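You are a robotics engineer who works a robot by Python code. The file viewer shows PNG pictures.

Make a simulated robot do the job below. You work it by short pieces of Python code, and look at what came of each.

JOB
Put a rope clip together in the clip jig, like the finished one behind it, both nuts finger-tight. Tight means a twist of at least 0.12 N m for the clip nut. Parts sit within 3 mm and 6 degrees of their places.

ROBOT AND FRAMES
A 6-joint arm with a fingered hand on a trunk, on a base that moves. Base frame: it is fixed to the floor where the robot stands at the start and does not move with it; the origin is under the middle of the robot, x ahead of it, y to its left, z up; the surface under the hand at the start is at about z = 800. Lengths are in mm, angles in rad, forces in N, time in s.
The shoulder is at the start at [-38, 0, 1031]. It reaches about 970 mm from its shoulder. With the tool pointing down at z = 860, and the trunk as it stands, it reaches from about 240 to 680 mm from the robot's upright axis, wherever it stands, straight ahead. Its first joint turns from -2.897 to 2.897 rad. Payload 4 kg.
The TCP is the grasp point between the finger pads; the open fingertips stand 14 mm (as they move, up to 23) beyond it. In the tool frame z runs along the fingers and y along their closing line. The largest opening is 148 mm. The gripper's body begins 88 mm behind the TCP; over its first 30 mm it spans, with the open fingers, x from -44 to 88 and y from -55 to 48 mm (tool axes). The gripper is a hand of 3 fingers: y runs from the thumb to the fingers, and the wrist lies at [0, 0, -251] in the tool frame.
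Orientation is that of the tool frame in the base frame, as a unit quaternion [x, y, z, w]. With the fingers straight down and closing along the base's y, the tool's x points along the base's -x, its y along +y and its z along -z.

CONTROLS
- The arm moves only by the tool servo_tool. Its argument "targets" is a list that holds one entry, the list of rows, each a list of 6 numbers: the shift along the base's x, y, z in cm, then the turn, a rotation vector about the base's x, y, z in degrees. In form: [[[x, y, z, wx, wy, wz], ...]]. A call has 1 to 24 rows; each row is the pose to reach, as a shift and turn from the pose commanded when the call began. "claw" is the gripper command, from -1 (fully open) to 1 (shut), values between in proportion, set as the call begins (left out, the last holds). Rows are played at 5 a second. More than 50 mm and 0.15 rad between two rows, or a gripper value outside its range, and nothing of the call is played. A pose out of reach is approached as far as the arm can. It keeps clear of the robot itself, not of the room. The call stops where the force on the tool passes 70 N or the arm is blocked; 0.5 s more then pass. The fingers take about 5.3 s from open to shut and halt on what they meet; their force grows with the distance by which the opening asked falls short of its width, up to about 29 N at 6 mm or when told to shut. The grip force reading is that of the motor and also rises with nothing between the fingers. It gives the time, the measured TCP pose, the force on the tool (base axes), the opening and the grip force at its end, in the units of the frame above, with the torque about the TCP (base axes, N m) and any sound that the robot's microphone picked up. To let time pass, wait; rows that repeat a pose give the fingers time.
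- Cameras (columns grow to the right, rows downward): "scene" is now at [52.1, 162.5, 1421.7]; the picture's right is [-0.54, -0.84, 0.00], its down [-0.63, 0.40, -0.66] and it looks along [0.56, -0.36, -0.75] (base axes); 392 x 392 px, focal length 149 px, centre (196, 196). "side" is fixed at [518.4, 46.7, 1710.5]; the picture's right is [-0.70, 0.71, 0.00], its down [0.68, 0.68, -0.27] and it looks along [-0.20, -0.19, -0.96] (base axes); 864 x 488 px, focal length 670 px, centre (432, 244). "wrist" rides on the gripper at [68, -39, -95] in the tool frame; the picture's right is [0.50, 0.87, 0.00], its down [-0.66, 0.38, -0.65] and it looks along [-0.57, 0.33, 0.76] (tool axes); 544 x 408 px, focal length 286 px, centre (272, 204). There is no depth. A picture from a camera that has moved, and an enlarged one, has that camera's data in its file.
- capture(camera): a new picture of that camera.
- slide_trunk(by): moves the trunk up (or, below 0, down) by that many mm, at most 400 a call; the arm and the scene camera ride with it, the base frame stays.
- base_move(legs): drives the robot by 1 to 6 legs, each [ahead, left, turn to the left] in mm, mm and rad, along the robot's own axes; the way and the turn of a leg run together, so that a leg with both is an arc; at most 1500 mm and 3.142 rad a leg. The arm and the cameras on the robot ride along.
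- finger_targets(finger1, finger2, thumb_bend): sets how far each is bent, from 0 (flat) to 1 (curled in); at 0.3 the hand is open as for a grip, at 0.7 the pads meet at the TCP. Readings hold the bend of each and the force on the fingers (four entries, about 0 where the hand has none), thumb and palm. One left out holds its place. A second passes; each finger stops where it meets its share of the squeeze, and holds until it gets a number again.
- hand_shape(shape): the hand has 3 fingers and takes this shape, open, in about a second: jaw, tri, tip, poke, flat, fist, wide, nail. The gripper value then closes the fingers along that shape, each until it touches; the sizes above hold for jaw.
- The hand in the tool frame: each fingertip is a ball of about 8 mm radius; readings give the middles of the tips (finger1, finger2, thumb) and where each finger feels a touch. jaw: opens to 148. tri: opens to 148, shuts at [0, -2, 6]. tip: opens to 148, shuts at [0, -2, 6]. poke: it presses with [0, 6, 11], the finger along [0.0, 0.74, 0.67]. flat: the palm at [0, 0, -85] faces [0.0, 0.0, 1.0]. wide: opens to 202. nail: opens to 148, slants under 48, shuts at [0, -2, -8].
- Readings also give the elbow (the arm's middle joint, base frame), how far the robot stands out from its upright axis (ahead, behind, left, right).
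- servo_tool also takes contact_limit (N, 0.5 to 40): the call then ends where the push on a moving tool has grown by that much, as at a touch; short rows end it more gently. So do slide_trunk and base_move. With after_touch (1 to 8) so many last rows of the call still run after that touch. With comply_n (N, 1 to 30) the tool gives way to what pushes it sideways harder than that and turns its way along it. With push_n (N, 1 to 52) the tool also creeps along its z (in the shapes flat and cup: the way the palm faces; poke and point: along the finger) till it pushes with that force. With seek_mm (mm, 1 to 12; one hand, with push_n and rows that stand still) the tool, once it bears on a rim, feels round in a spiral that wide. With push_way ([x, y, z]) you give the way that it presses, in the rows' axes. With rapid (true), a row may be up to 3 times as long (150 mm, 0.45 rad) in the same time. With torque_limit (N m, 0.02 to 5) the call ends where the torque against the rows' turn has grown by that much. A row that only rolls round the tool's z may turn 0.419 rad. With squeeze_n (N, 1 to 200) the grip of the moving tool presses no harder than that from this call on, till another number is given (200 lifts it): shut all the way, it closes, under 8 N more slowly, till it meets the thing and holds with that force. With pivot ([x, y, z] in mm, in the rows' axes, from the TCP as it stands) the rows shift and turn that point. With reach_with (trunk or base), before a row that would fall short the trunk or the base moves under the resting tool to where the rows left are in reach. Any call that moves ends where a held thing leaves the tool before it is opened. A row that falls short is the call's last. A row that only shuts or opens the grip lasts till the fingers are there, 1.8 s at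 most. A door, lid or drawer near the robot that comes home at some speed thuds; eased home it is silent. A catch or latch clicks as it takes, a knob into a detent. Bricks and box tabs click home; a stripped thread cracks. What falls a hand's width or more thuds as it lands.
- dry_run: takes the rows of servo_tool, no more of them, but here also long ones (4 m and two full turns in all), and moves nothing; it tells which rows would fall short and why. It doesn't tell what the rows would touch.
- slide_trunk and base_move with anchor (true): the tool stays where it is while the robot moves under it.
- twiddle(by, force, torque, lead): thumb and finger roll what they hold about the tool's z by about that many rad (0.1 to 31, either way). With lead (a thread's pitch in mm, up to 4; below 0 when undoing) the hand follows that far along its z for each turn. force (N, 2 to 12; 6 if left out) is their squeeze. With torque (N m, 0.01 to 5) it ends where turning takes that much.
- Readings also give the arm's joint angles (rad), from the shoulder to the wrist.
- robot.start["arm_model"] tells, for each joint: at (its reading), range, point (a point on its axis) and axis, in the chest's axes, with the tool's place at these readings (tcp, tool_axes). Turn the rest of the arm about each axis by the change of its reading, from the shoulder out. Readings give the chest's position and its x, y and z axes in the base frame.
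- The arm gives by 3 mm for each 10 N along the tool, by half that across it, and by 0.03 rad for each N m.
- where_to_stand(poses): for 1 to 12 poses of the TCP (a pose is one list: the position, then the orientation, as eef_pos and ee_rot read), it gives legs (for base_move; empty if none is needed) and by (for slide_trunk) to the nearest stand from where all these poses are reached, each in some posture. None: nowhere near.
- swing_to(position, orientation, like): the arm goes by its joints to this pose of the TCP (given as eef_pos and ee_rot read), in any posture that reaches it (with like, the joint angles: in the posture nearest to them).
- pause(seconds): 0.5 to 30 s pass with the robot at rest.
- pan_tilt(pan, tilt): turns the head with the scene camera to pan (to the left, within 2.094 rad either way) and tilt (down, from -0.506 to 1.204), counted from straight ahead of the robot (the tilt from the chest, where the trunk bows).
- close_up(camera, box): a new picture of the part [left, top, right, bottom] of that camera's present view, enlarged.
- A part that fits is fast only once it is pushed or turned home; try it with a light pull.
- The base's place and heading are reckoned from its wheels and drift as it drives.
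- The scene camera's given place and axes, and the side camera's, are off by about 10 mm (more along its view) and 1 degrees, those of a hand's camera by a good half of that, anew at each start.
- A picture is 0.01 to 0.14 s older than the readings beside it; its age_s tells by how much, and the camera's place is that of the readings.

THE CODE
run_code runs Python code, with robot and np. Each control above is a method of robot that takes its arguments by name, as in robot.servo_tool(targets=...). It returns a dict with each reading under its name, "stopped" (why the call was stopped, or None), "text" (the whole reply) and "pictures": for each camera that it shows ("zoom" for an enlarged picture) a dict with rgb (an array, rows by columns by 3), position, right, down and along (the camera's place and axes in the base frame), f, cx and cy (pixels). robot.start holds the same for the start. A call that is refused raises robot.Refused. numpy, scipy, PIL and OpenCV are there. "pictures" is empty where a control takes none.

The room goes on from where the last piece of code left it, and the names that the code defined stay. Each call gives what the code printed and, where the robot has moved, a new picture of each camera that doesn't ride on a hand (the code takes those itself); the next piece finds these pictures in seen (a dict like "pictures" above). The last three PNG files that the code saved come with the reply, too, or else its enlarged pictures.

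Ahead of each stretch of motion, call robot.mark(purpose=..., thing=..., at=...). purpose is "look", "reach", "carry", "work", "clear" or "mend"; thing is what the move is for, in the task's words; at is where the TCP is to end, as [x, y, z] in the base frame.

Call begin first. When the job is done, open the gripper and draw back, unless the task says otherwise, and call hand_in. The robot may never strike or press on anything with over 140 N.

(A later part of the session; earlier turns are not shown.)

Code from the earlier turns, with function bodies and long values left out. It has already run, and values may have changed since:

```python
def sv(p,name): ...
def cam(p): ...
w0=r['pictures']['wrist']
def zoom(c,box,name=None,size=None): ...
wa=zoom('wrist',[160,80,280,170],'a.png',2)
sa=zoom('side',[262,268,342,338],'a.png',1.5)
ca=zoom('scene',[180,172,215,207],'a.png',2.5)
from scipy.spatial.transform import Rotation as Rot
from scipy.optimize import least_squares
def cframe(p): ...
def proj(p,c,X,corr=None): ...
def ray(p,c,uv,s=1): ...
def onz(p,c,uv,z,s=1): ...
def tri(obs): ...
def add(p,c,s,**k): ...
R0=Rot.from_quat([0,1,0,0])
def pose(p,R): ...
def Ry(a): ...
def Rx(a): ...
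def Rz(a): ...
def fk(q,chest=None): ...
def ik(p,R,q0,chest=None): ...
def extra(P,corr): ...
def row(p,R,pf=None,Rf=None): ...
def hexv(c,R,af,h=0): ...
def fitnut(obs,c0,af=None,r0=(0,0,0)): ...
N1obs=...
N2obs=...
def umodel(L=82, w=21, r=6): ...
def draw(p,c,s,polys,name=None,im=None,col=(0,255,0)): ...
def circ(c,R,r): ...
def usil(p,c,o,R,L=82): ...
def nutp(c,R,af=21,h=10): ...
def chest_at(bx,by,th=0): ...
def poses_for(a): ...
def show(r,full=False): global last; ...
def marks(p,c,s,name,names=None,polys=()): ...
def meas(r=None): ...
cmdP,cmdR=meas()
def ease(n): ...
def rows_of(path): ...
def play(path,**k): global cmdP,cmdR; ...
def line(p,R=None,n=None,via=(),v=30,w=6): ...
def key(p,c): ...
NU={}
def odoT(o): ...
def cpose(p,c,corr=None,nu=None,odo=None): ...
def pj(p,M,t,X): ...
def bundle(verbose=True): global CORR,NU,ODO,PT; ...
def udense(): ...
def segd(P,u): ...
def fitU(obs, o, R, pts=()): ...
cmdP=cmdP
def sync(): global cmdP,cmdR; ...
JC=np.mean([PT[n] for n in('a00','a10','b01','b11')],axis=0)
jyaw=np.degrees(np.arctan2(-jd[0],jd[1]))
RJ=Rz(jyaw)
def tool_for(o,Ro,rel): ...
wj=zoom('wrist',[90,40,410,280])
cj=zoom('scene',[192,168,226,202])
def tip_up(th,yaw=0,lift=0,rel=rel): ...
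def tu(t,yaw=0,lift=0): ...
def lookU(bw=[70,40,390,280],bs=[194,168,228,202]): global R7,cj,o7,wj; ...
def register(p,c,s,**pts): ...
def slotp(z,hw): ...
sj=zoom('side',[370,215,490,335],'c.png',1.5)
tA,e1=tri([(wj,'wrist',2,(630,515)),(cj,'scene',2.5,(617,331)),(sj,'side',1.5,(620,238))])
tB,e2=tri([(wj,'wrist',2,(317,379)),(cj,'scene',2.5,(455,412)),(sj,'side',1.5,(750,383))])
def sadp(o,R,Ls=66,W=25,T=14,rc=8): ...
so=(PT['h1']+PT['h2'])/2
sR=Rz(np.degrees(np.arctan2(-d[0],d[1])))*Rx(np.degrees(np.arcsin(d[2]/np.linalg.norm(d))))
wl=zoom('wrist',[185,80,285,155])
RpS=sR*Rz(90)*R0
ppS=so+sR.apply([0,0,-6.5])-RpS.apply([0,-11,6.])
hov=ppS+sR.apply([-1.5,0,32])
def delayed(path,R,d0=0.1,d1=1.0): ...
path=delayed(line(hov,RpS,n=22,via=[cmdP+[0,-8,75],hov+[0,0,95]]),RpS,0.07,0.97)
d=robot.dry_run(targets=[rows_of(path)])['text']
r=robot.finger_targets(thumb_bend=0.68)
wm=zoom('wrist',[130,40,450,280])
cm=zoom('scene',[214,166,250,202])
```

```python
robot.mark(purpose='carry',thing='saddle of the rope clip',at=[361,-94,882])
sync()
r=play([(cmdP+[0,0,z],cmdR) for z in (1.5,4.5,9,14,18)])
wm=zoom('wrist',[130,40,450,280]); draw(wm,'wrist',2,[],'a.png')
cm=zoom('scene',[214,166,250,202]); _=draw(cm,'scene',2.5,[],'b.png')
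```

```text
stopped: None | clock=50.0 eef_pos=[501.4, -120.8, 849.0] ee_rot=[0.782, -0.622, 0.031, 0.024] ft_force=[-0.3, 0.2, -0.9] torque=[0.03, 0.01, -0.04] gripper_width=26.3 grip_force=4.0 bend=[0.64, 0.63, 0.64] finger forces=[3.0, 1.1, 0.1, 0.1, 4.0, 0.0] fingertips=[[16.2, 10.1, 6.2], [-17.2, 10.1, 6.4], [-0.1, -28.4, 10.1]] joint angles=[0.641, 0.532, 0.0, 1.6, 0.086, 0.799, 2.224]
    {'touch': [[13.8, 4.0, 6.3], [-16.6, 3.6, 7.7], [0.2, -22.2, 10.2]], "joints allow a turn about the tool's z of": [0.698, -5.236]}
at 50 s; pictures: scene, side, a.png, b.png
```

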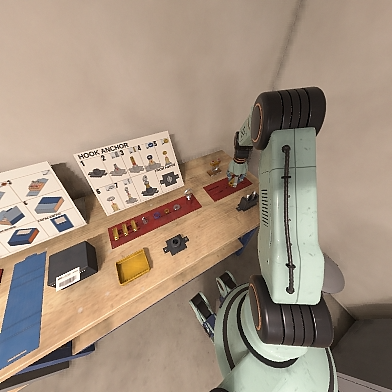

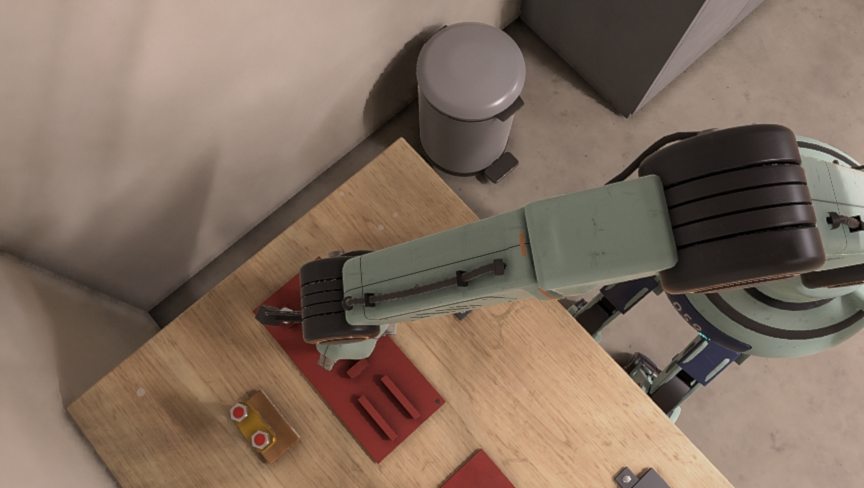

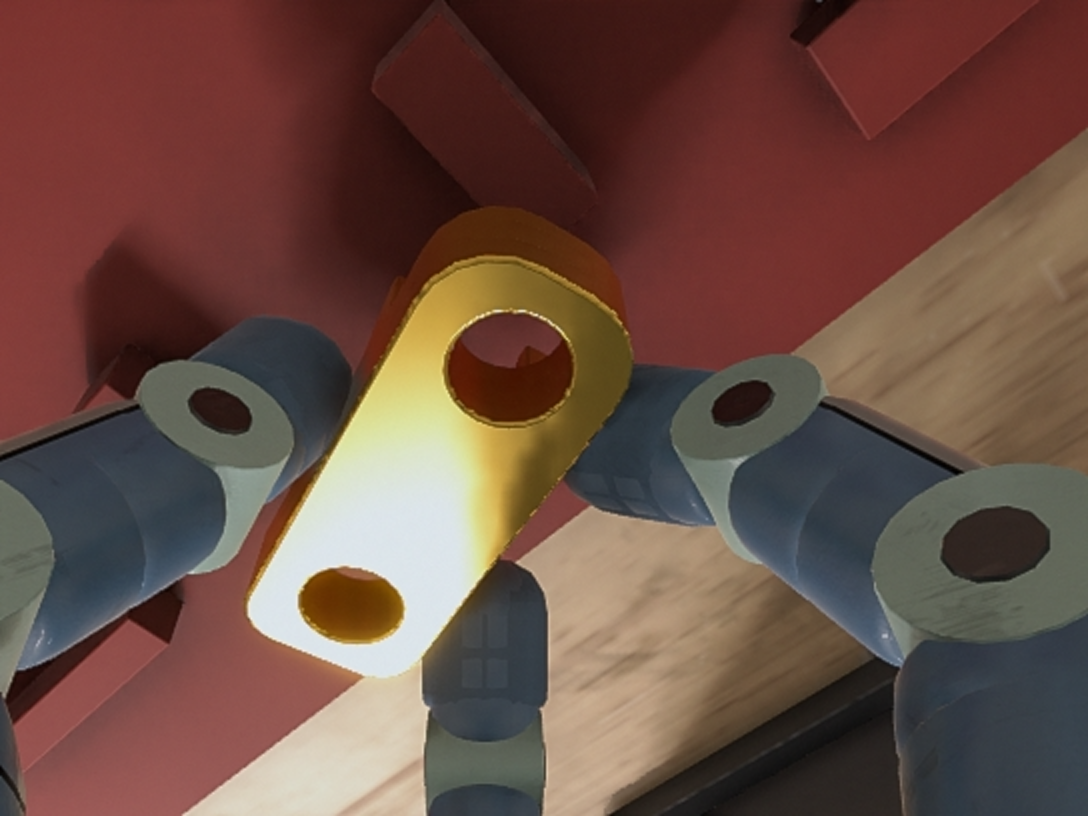

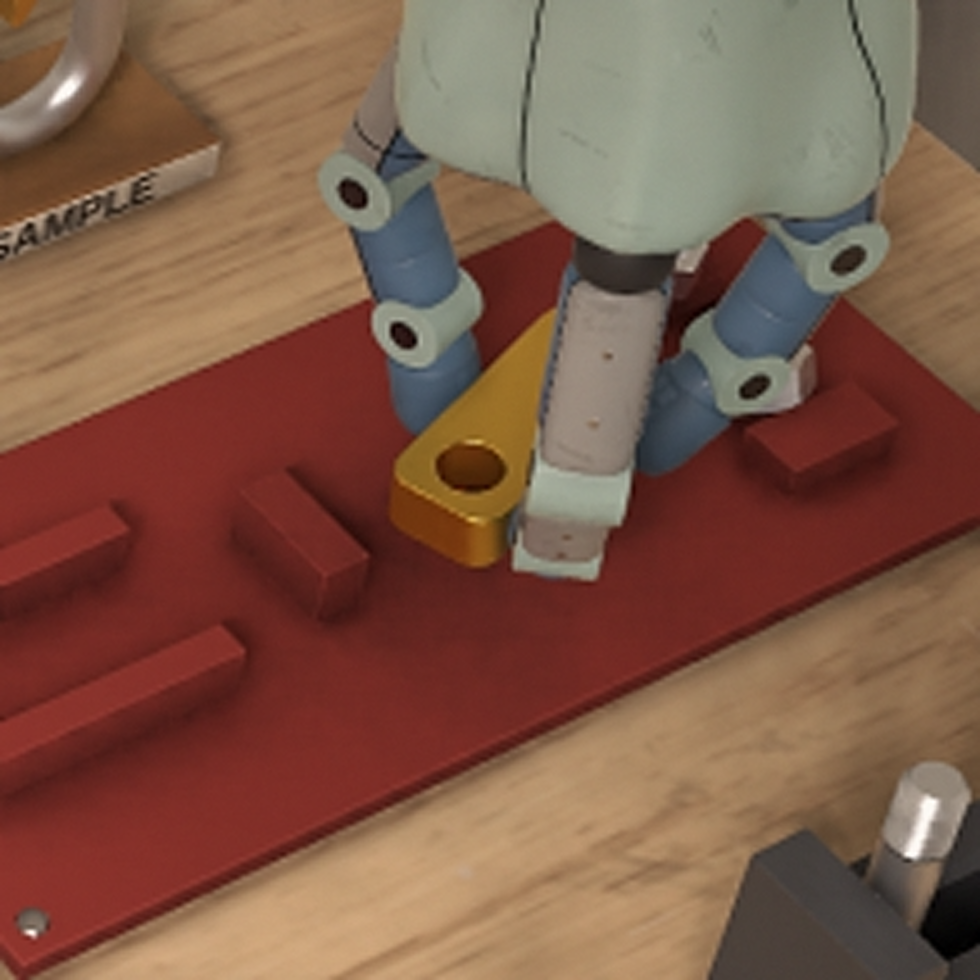

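```python
def fitM(model,obs,o,R,pts=(),pri=(0.01,0.1)):
    # obs: (p,c,s,{polyline index:[uv..]}); pts: (p,c,s,uv,model point)
    def res(x):
        Rr=Rot.from_rotvec(x[3:])*R; oo=o+x[:3]; Ms=model(oo,Rr); out=list(x[:3]*pri[0])+list(x[3:]*pri[1])
        for p,c,s,dd in obs:
            k=np.linalg.norm(oo-cpose(p,c)[1])/p['f']
            for i,uvs in dd.items():
                P=proj(p,c,Ms[i]); out+=[segd(P,np.array(uv)/s)[0]*k for uv in uvs]
        for p,c,s,uv,m in pts:
            X=oo+Rr.apply(m); out+=list((proj(p,c,X)[0]-np.array(uv)/s)*np.linalg.norm(X-cpose(p,c)[1])/p['f']*1.0)
        return out
    S=least_squares(res,np.zeros(6),loss='soft_l1',f_scale=0.3); x=S.x
    o2,R2=o+x[:3],Rot.from_rotvec(x[3:])*R
    print('at',o2,'ZXY',R2.as_euler('ZXY',degrees=True),'rms',np.sqrt(np.mean(S.fun[6:]**2)).round(2)); return o2,R2
def sadm(o,R):
    m=sadp(o,R,65.3,25,14,8); return m[:2]+[circ(o+R.apply([0,21,0]),R,6.9),circ(o+R.apply([0,-21,0]),R,6.9)]
SOBS={3:[(444,368),(576,366),(512,310),(508,426)],0:[(497,256),(440,275),(405,320),(360,405),(560,278),(632,355),(605,420),(540,510),(450,629),(380,675),(300,651)],1:[(500,206),(440,226),(560,226)]}
P,R=meas()
o9,R9=fitM(sadm,[(wm,'wrist',2,SOBS)],so+[0,0,17],sR,[(wm,'wrist',2,(351,605),[0,21,0]),(wm,'wrist',2,(510,369),[0,-21,0])])
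print(R.inv().apply(o9-P))
register(cm,'scene',2.5,q11=(238,490),q10=(285,469),q01=(326,578),q00=(367,557),sD=(32,921),v00=(245,654))
print(proj(cm,'scene',o9+R9.apply([0,21,0]))*2.5,proj(wm,'wrist',[PT['r01'],PT['r11'],PT['v00']])*2)
relS=(R.inv().apply(o9-P),R.inv()*R9)
tM=(tA+tB)/2
ph,Rh=tool_for(np.r_[tM[:2],tM[2]+14+5],RJ,relS)
path=delayed(line(ph,Rh,n=14,via=[cmdP+[0,0,70],ph+[40,0,25]]),Rh,0,0.9)
for p,R in path: print(p+R.apply(relS[0]))
```

```text
at [ 510.16 -119.53  849.33] ZXY [13.85 -5.41  1.95] rms 0.3
[ 0.76 -8.82 -0.27]
scene shift [ 0.06 -0.01  0.05] [-0.02  0.   -0.04] rms 0.32
[[474.63 467.73]] [[864.18 142.72]
 [803.19  51.8 ]
 [166.44 648.59]]
[ 509.79 -119.83  857.24]
[ 508.32 -119.57  866.5 ]
[ 504.46 -118.71  877.77]
[ 497.26 -117.    889.64]
[ 486.57 -114.46  900.6 ]
[ 473.06 -111.31  909.62]
[ 457.73 -107.88  916.3 ]
[ 441.55 -104.47  920.61]
[ 425.4  -101.34  922.7 ]
[410.07 -98.69 922.79]
[396.29 -96.7  921.17]
[384.74 -95.41 918.3 ]
[376.05 -94.72 914.85]
[370.55 -94.57 911.85]
at 50 s; pictures: none, as the robot has not moved
```

```python
sync()
r=play(path)
P,R=meas(); oS,RS=P+R.apply(relS[0]),R*relS[1]
legs=[circ(t-[0,0,h],Rz(0),rr) for t in(tA,tB) for h,rr in((0,4.5),(15,6))]
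wn=zoom('wrist',[130,40,450,280]); marks(wn,'wrist',2,'a.png',polys=sadm(oS,RS)+legs)
cn=zoom('scene',[232,182,264,214]); marks(cn,'scene',2.5,'b.png',names=['js2','b11','b01','p01','p11','t11'],polys=sadm(oS,RS)+legs)
sn=zoom('side',[380,220,490,330]); _=draw(sn,'side',1.5,sadm(oS,RS)+legs,'c.png')
```

```text
stopped: None | clock=53.0 eef_pos=[362.2, -94.1, 910.0] ee_rot=[-0.677, 0.736, -0.009, 0.015] ft_force=[-0.4, 0.2, -1.7] torque=[0.03, 0.0, 0.01] gripper_width=26.3 grip_force=3.9 bend=[0.64, 0.63, 0.64] finger forces=[3.0, 1.1, 0.0, 0.0, 4.0, 0.0] fingertips=[[16.2, 10.1, 6.2], [-17.2, 10.1, 6.4], [-0.1, -28.4, 10.1]] joint angles=[0.85, 0.216, 0.0, 1.981, 0.237, 0.815, 2.217]
    {'touch': [[15.2, 4.3, 5.7], [-16.7, 3.9, 7.4], [0.0, -22.3, 9.6]], "joints allow a turn about the tool's z of": [0.698, -5.236]}
a00 (707, 165); a01 (651, 247); a11 (430, 118); a10 (477, 20); b00 (463, 515); b01 (429, 563); b11 (248, 485); b10 (274, 431); js2 (353, 410); t01 (384, 450); t11 (297, 411); p01 (470, 414); p11 (277, 321); p00 (702, 57); w00 (631, 200); w10 (441, 83); w01 (472, 449); 
b01 (451, 629); b11 (295, 477); js2 (210, 818); t11 (118, 807); p01 (371, 895); p11 (173, 690);
at 53 s; pictures: scene, side, a.png, b.png, c.png
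```

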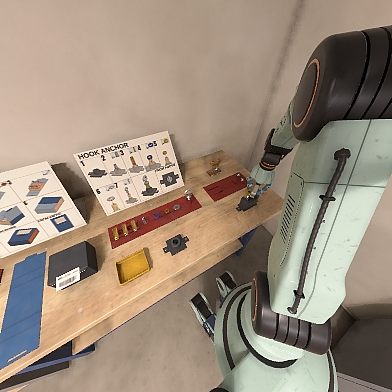

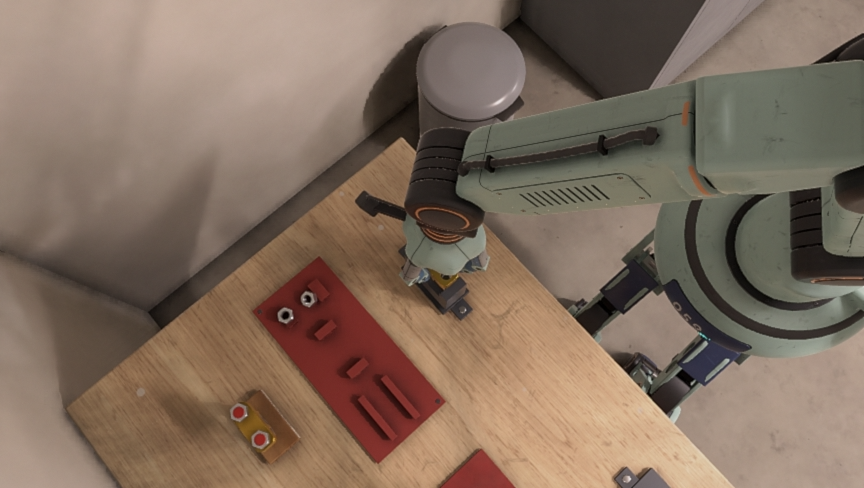

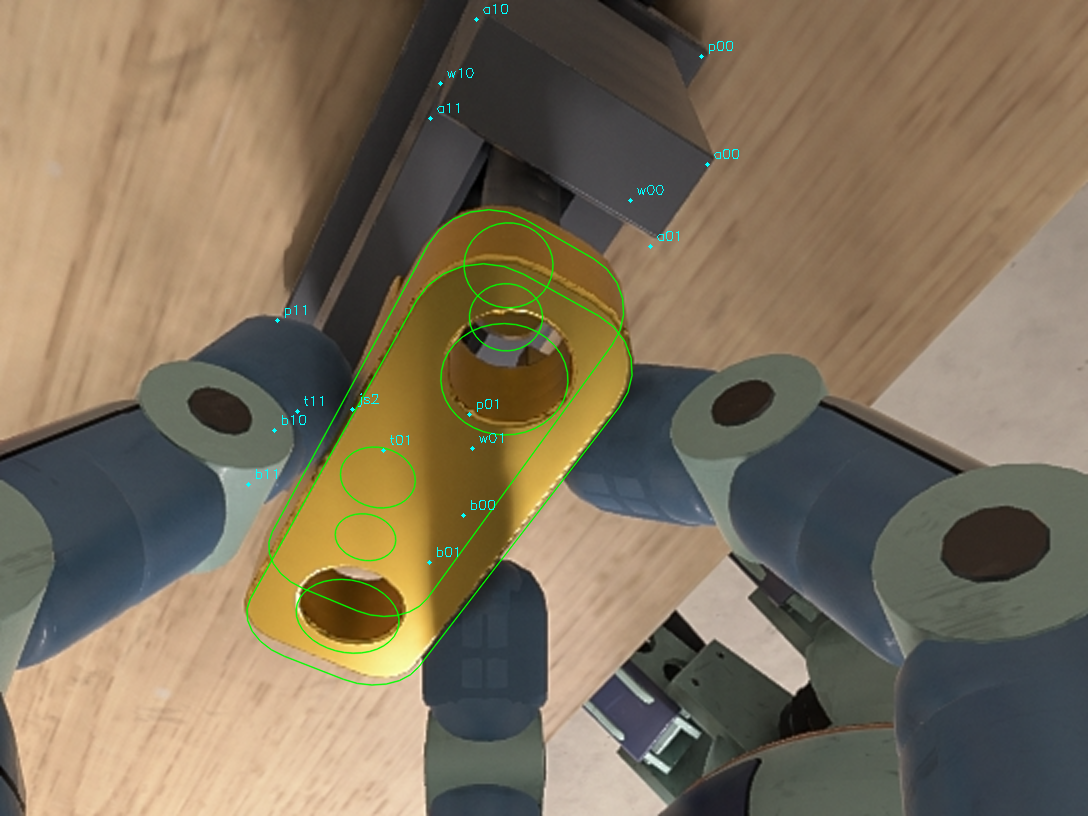

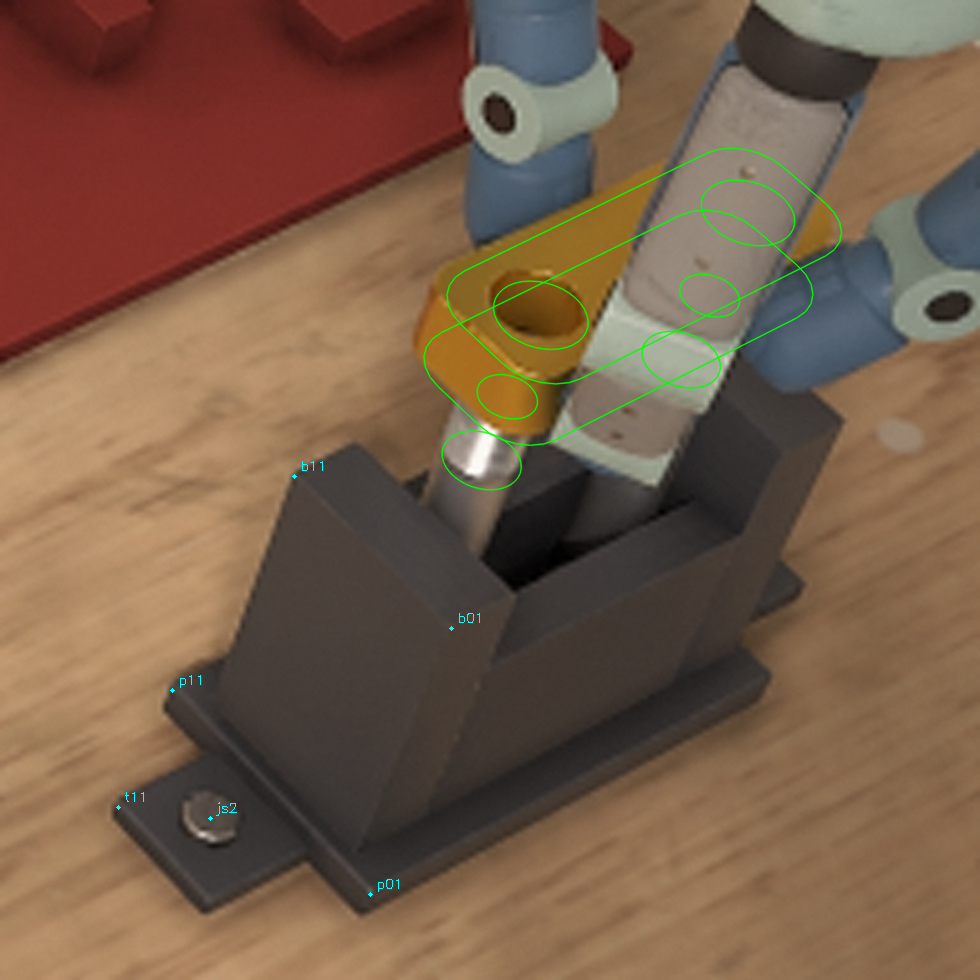

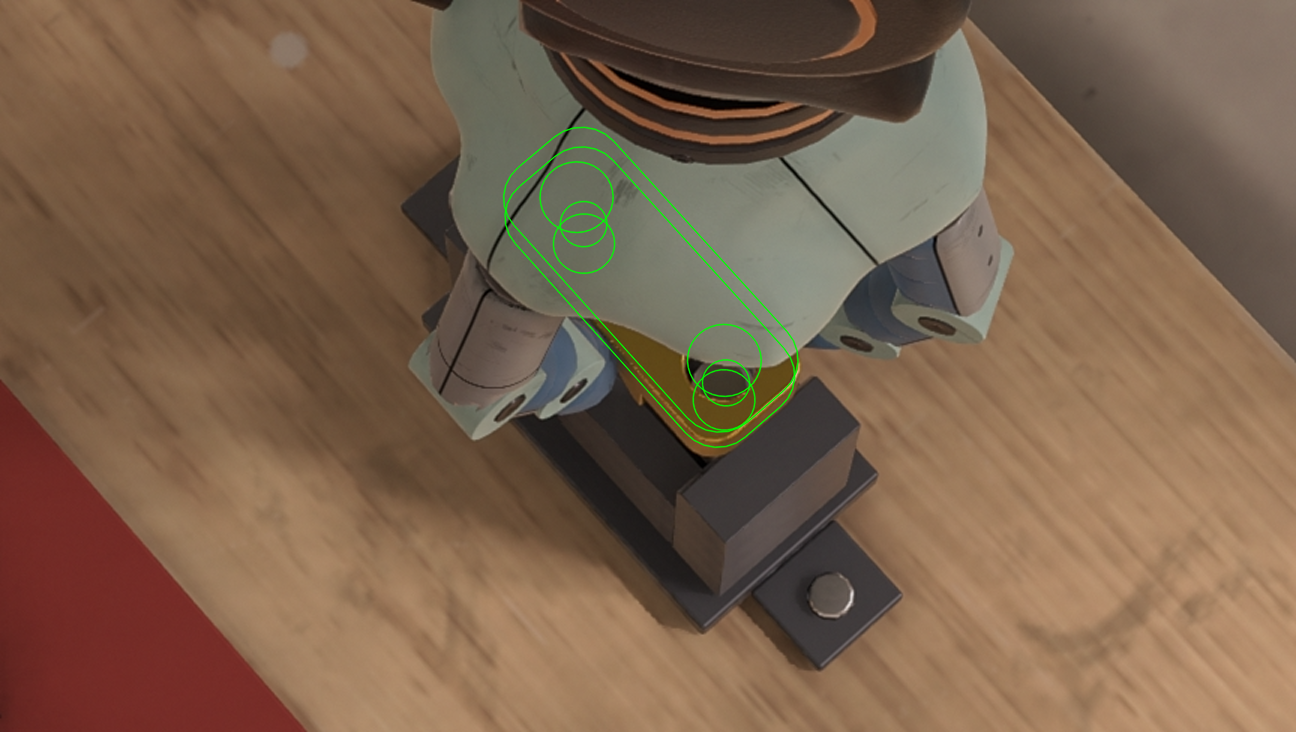

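```python
register(wn,'wrist',2,a10=(485,15),a00=(713,157),a01=(657,240),a11=(438,112),p00=(706,49))
register(cn,'scene',2.5,js2=(209,816),t11=(114,807),b11=(297,474),b10=(356,443),b00=(515,595),p01=(368,893),p11=(171,690),a00=(843,421),t00=(804,581))
o10,R10=fitM(sadm,[(wn,'wrist',2,SOBS),(sn,'side',1.5,{2:[(686,367),(697,393),(720,403),(750,388)],0:[(713,443),(770,412),(660,398),(620,352)]}),(cn,'scene',2.5,{0:[(600,194),(500,241),(436,284),(500,357),(552,375)],1:[(415,348),(520,435)]})],oS,RS,[(wn,'wrist',2,(351,605),[0,21,0]),(wn,'wrist',2,(510,369),[0,-21,0]),(cn,'scene',2.5,(537,304),[0,21,0])])
print(o10-tM,jyaw, proj(wn,'wrist',tA)*2)
```

```text
wrist shift [-0.69  0.39 -0.22] [-0.21 -0.11  0.08] rms 0.16
scene shift [ 0.02 -0.1   0.18] [-0.    0.02  0.09] rms 0.26
at [371.8  -95.61 910.57] ZXY [-5.3   0.05 -0.63] rms 0.49
[ 1.25 -1.05 17.72] -3.7626269924029345 [[513.07 311.56]]
at 53 s; pictures: none, as the robot has not moved
```

```python
def relcmd(o,R): return (cmdR.inv().apply(o-cmdP),cmdR.inv()*R)
relS=relcmd(o10,R10); tg=np.r_[tM[0]-0.1,tM[1]-0.3]
path=[tool_for(np.r_[tg,z],Rz(-4.0),relS) for z in (910,908.5,906.5,904,901,897,893,889,886,883.5,882,881)]
r=play(path,contact_limit=3.5)
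P,R=meas()
wn=zoom('wrist',[130,40,450,280],'a.png',2)
cn=zoom('scene',[232,184,264,216]); _=draw(cn,'scene',2.5,sadm(np.r_[tg,882],RJ),'b.png')
```

```text
stopped: None | clock=55.8 eef_pos=[361.1, -93.1, 881.7] ee_rot=[-0.686, 0.728, -0.004, 0.011] ft_force=[-1.1, 0.2, -1.5] torque=[0.0, -0.01, 0.02] gripper_width=26.3 grip_force=4.1 bend=[0.64, 0.63, 0.64] finger forces=[3.0, 1.1, 0.0, 0.1, 4.0, 0.1] fingertips=[[16.2, 10.1, 6.2], [-17.2, 10.1, 6.4], [-0.1, -28.4, 10.1]] joint angles=[0.836, 0.267, 0.0, 2.005, 0.236, 0.747, 2.197]
    {'touch': [[14.9, 3.4, 5.4], [-16.5, 4.4, 7.3], [0.2, -22.1, 10.2]], "joints allow a turn about the tool's z of": [0.698, -5.061]}
at 56 s; pictures: scene, side, a.png, b.png
```

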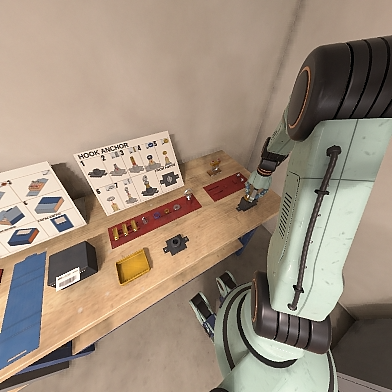

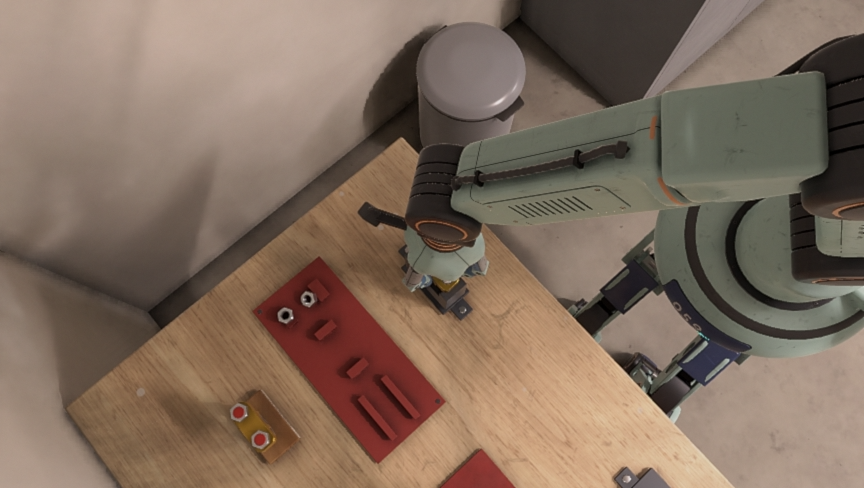

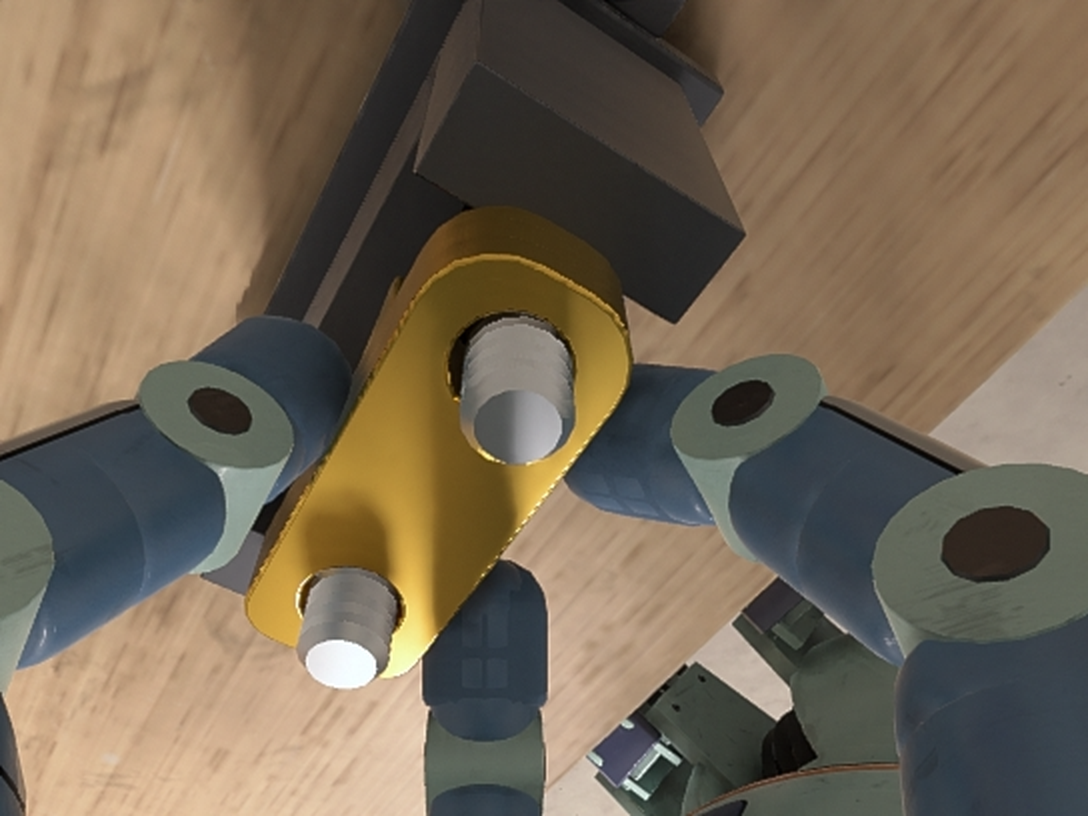

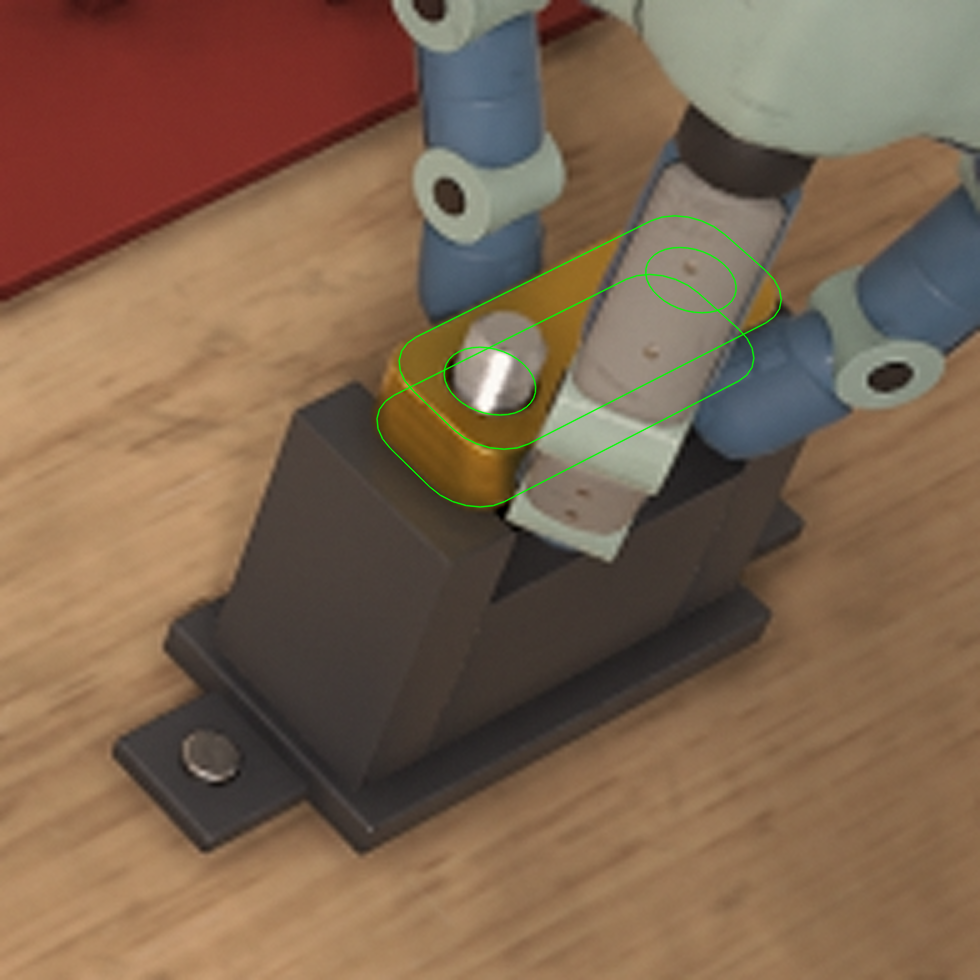

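```python
robot.mark(purpose='clear',thing='saddle of the rope clip',at=(cmdP+[0,0,40]).round(1).tolist())
r=robot.hand_shape(shape='tip'); show(r)
n1c,n1R=fitnut(N1obs,PT['n1']); n2c,n2R=fitnut(N2obs,PT['n2'])
zr=np.mean([PT[n][2] for n in('r00','r01','r10','r11')]); print(zr,[PT[n] for n in('r00','r01','r10','r11')])
for uv in((467,386),(604,551),(515,630)): X=onz(sa,'side',uv,zr,1.5); print(X,RJ.inv().apply(X-n1c))
for uv in((165,373),(332,468),(295,537),(130,440)): X=onz(wa,'wrist',uv,zr,2); print(X,RJ.inv().apply(X-n1c))
wn=zoom('wrist',[130,40,450,280],'a.png',2)
cn=zoom('scene',[232,184,264,216]); _=draw(cn,'scene',2.5,[],'b.png')
```

```text
stopped: None | clock=56.7 eef_pos=[361.0, -93.0, 882.2] ee_rot=[-0.686, 0.727, -0.006, 0.011] ft_force=[0.0, -0.7, -0.4] torque=[0.01, -0.01, 0.03] gripper_width=146.3 grip_force=0.1 bend=[0.31, 0.31, 0.31] finger forces=[0.1, 0.0, 0.0, 0.1, 0.0, 0.0] fingertips=[[70.4, 39.3, 6.5], [-69.5, 39.8, 5.5], [-0.1, -81.6, 5.4]] joint angles=[0.836, 0.265, 0.0, 2.005, 0.236, 0.749, 2.197]
top [ 550.98 -202.03  823.44] axis [-0.049, 0.025, 0.998] vertex dir -3.4438704116344434 af 18.779206693358613 rms 0.13829135185067126
top [ 514.55 -198.17  819.18] axis [0.394, -0.004, 0.919] vertex dir 57.91677873063603 af 18.77901030047971 rms 0.15820304208075367
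813.6701739816211 [array([ 486.45, -212.59,  813.73]), array([ 488.52, -183.41,  813.36]), array([ 501.86, -213.86,  813.83]), array([ 503.74, -184.33,  813.75])]
[ 542.26 -216.25  813.67] [ -7.77 -14.76  -9.77]
[ 544.29 -187.29  813.67] [-7.65 14.27 -9.77]
[ 559.41 -187.84  813.67] [ 7.47 14.71 -9.77]
[ 542.1  -216.18  813.67] [ -7.94 -14.7   -9.77]
[ 544.58 -186.93  813.67] [-7.39 14.65 -9.77]
[ 559.82 -187.99  813.67] [ 7.89 14.59 -9.77]
[ 556.39 -217.59  813.67] [  6.42 -15.17  -9.77]
at 57 s; pictures: scene, side, a.png, b.png
```

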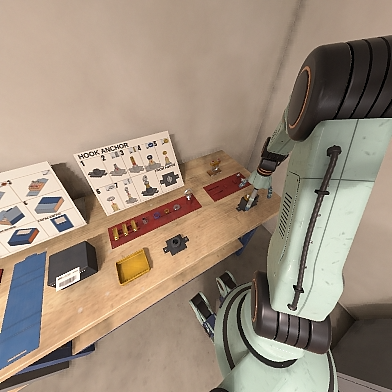

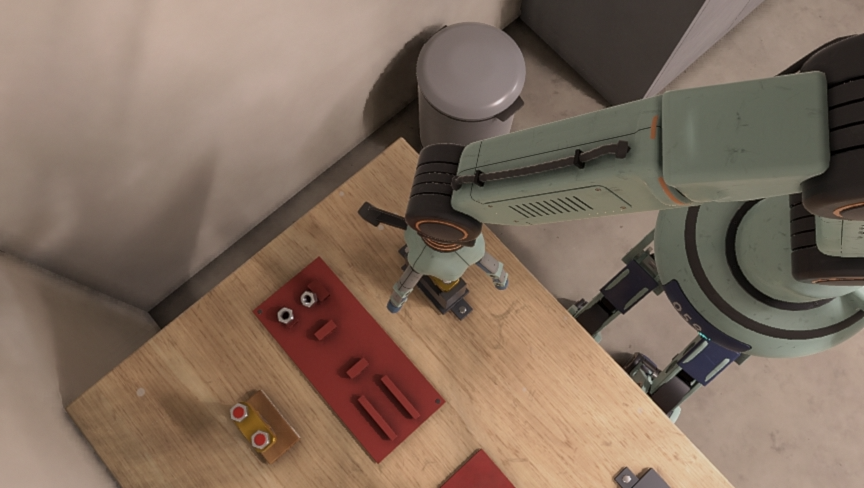

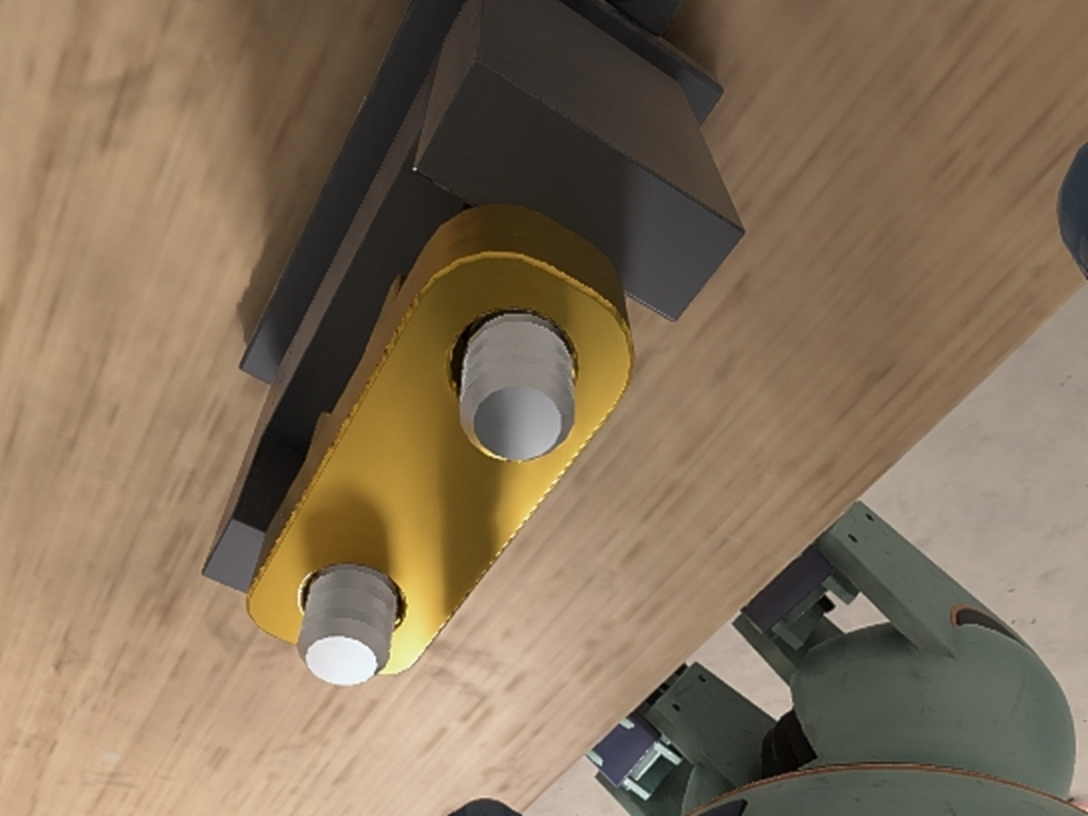

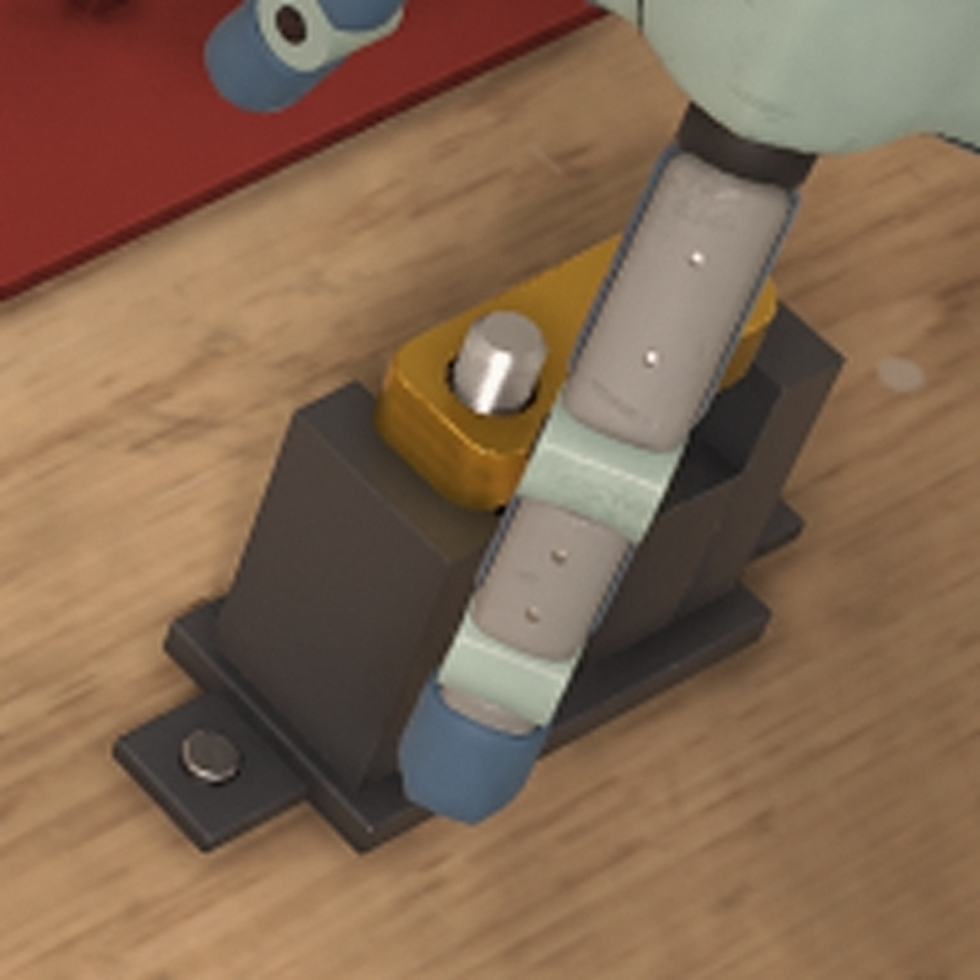

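```python
n1c=np.r_[n1c[:2],823.6]; n1R=Rz(-3.5)
RpN=Rz(176.5)*R0; ppN=n1c+[0,0,6-1.8]; hov=ppN+[0,0,26]
print(cmdP,meas()[0],np.degrees((cmdR*meas()[1].inv()).as_rotvec()))
cmdP=(cmdP+2*meas()[0])/3
robot.mark(purpose='reach',thing='first clip nut',at=ppN.round(1).tolist())
path=delayed(line(hov,RpN,n=19,via=[cmdP+[0,0,80],hov+[-10,5,90]]),RpN,0.08,0.97)
r=play(path,claw=0.6,squeeze_n=6)
def toolpose(p):
    M,t=cframe(p); Rt=Rot.from_matrix(M)*MOUNT.inv(); return t-Rt.apply([67.6,-39,-94.2]),Rt
MOUNT=R0.inv()*Rot.from_matrix(cframe(w0)[0])
wo=zoom('wrist',[160,40,400,220]); marks(wo,'wrist',2,'a.png',polys=nutp(n1c,n1R,19)+nutp(n2c,n2R,19))
co=zoom('scene',[224,162,252,190]); _=draw(co,'scene',2.5,nutp(n1c,n1R,19),'b.png')
print(cmdP,toolpose(wo)[0],meas()[1].inv().apply(np.array(wo['position'])-meas()[0]))
```

```text
[360.45 -92.58 881.84] [361.  -93.  882.2] [0.46 0.05 0.03]
stopped: None | clock=61.0 eef_pos=[549.9, -201.2, 854.1] ee_rot=[0.999, -0.032, 0.005, 0.0] ft_force=[0.3, 0.9, -1.0] torque=[0.02, 0.03, -0.03] gripper_width=29.3 grip_force=0.1 bend=[0.62, 0.62, 0.62] finger forces=[0.0, 0.0, 0.0, 0.0, 0.1, 0.1] fingertips=[[20.5, 10.9, 5.6], [-18.5, 11.3, 5.4], [0.2, -22.6, 6.0]] joint angles=[0.721, 0.808, 0.0, 1.063, 0.143, 1.127, 0.86]
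    {"joints allow a turn about the tool's z of": [2.094, -3.84]}
mB (937, 404); sB (848, 431); r01 (198, 795); r11 (239, 725); r10 (434, 805); n1 (514, 543); n2 (361, 729); 
[ 550.98 -202.03  853.8 ] [ 549.93 -201.99  852.43] [ 67.54 -37.97 -92.72]
at 61 s; pictures: scene, side, a.png, b.png
```

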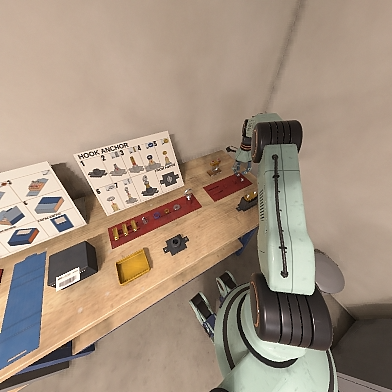

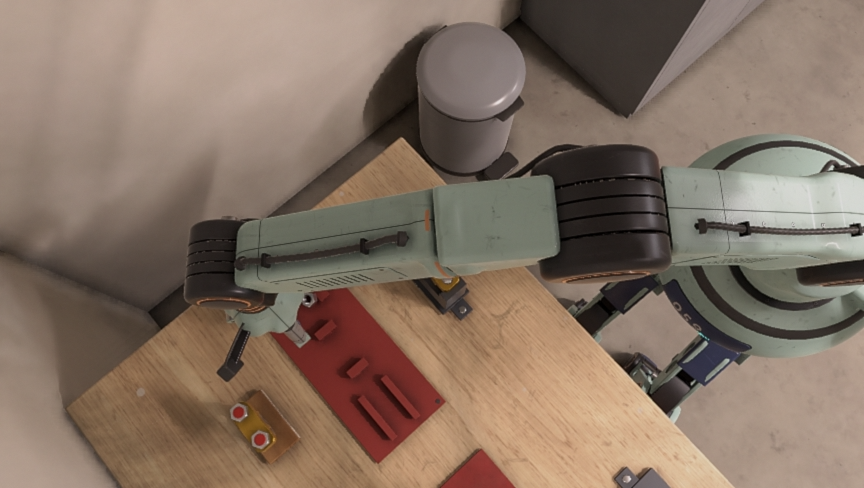

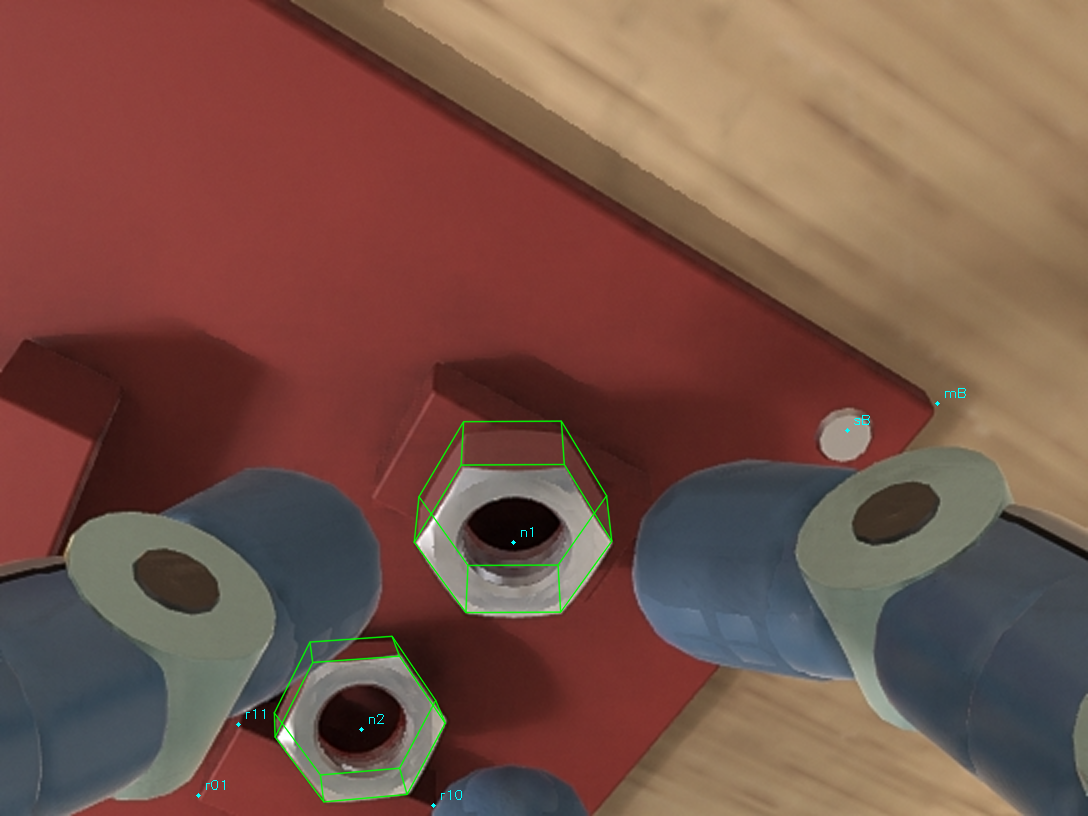

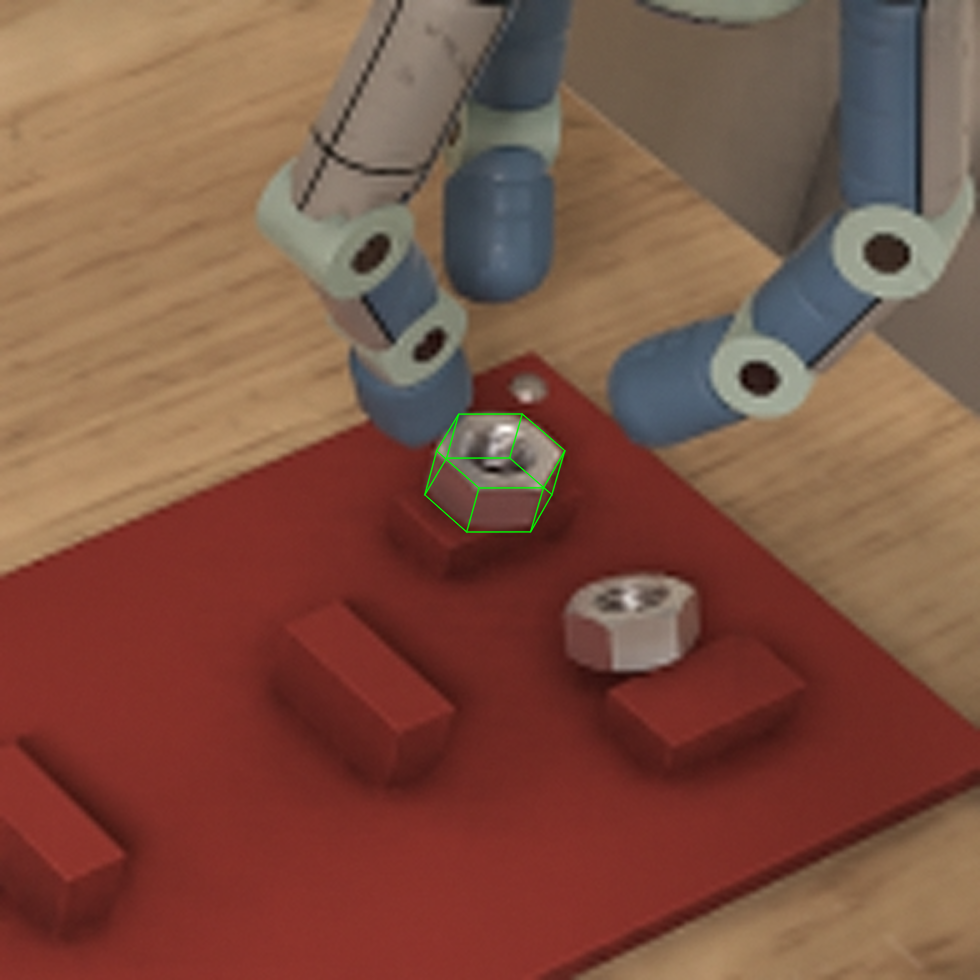

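```python
def toolpose(p):
    M,t=cframe(p); Rt=Rot.from_matrix(M)*MOUNT.inv(); return t-Rt.apply([67.4,-38.6,-93.2]),Rt
P,R=meas(); print(proj(co,'scene',P+R.apply(last['fingertips']))*2.5)
sync(); cmdP=(cmdP+toolpose(wo)[0])/2
r=play(line(ppN+[-0.2,0,0],RpN,n=5,via=[ppN+[0,0,12]]),contact_limit=4)
wo=zoom('wrist',[190,110,350,230]); draw(wo,'wrist',2,nutp(n1c,n1R,19),'a.png'); print(toolpose(wo)[0])
r=play([(cmdP,cmdR)],claw=1,squeeze_n=6)
wo2=zoom('wrist',[190,110,350,230]); draw(wo2,'wrist',2,nutp(n1c,n1R,19),'b.png')
co=zoom('scene',[224,164,252,192]); _=draw(co,'scene',2.5,nutp(n1c,n1R,19),'c.png')
```

```text
[[503.19 253.23]
 [659.82 383.62]
 [427.05 388.46]]
stopped: None | clock=62.5 eef_pos=[552.2, -202.9, 827.4] ee_rot=[0.999, -0.032, -0.002, 0.001] ft_force=[-0.4, 1.3, 0.1] torque=[0.01, -0.01, 0.0] gripper_width=29.3 grip_force=0.1 bend=[0.62, 0.62, 0.62] finger forces=[0.0, 0.0, 0.0, 0.0, 0.0, 0.0] fingertips=[[20.5, 10.9, 5.6], [-18.5, 11.3, 5.4], [0.2, -22.6, 6.0]] joint angles=[0.71, 0.85, 0.0, 1.056, 0.133, 1.098, 0.869]
    {"joints allow a turn about the tool's z of": [2.094, -3.84]}
[ 552.3  -202.75  827.14]
stopped: None | clock=63.7 eef_pos=[552.1, -203.0, 827.7] ee_rot=[0.999, -0.032, -0.001, 0.002] ft_force=[0.7, 0.1, 0.0] torque=[0.01, -0.03, -0.05] gripper_width=14.9 grip_force=6.1 bend=[0.67, 0.66, 0.66] finger forces=[5.6, 5.2, 0.0, 0.1, 5.1, 0.0] fingertips=[[12.4, 6.9, 5.6], [-13.7, 7.9, 6.4], [0.0, -14.9, 5.9]] joint angles=[0.71, 0.85, 0.0, 1.056, 0.133, 1.098, 0.869]
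    {'mean force': [-0.23, 0.05, 0.35], 'touch': [[8.5, 4.6, 5.8], [-9.6, 5.0, 6.2], [0.2, -8.7, 6.0]], "joints allow a turn about the tool's z of": [2.094, -3.84]}
at 64 s; pictures: scene, side, a.png, b.png, c.png
```

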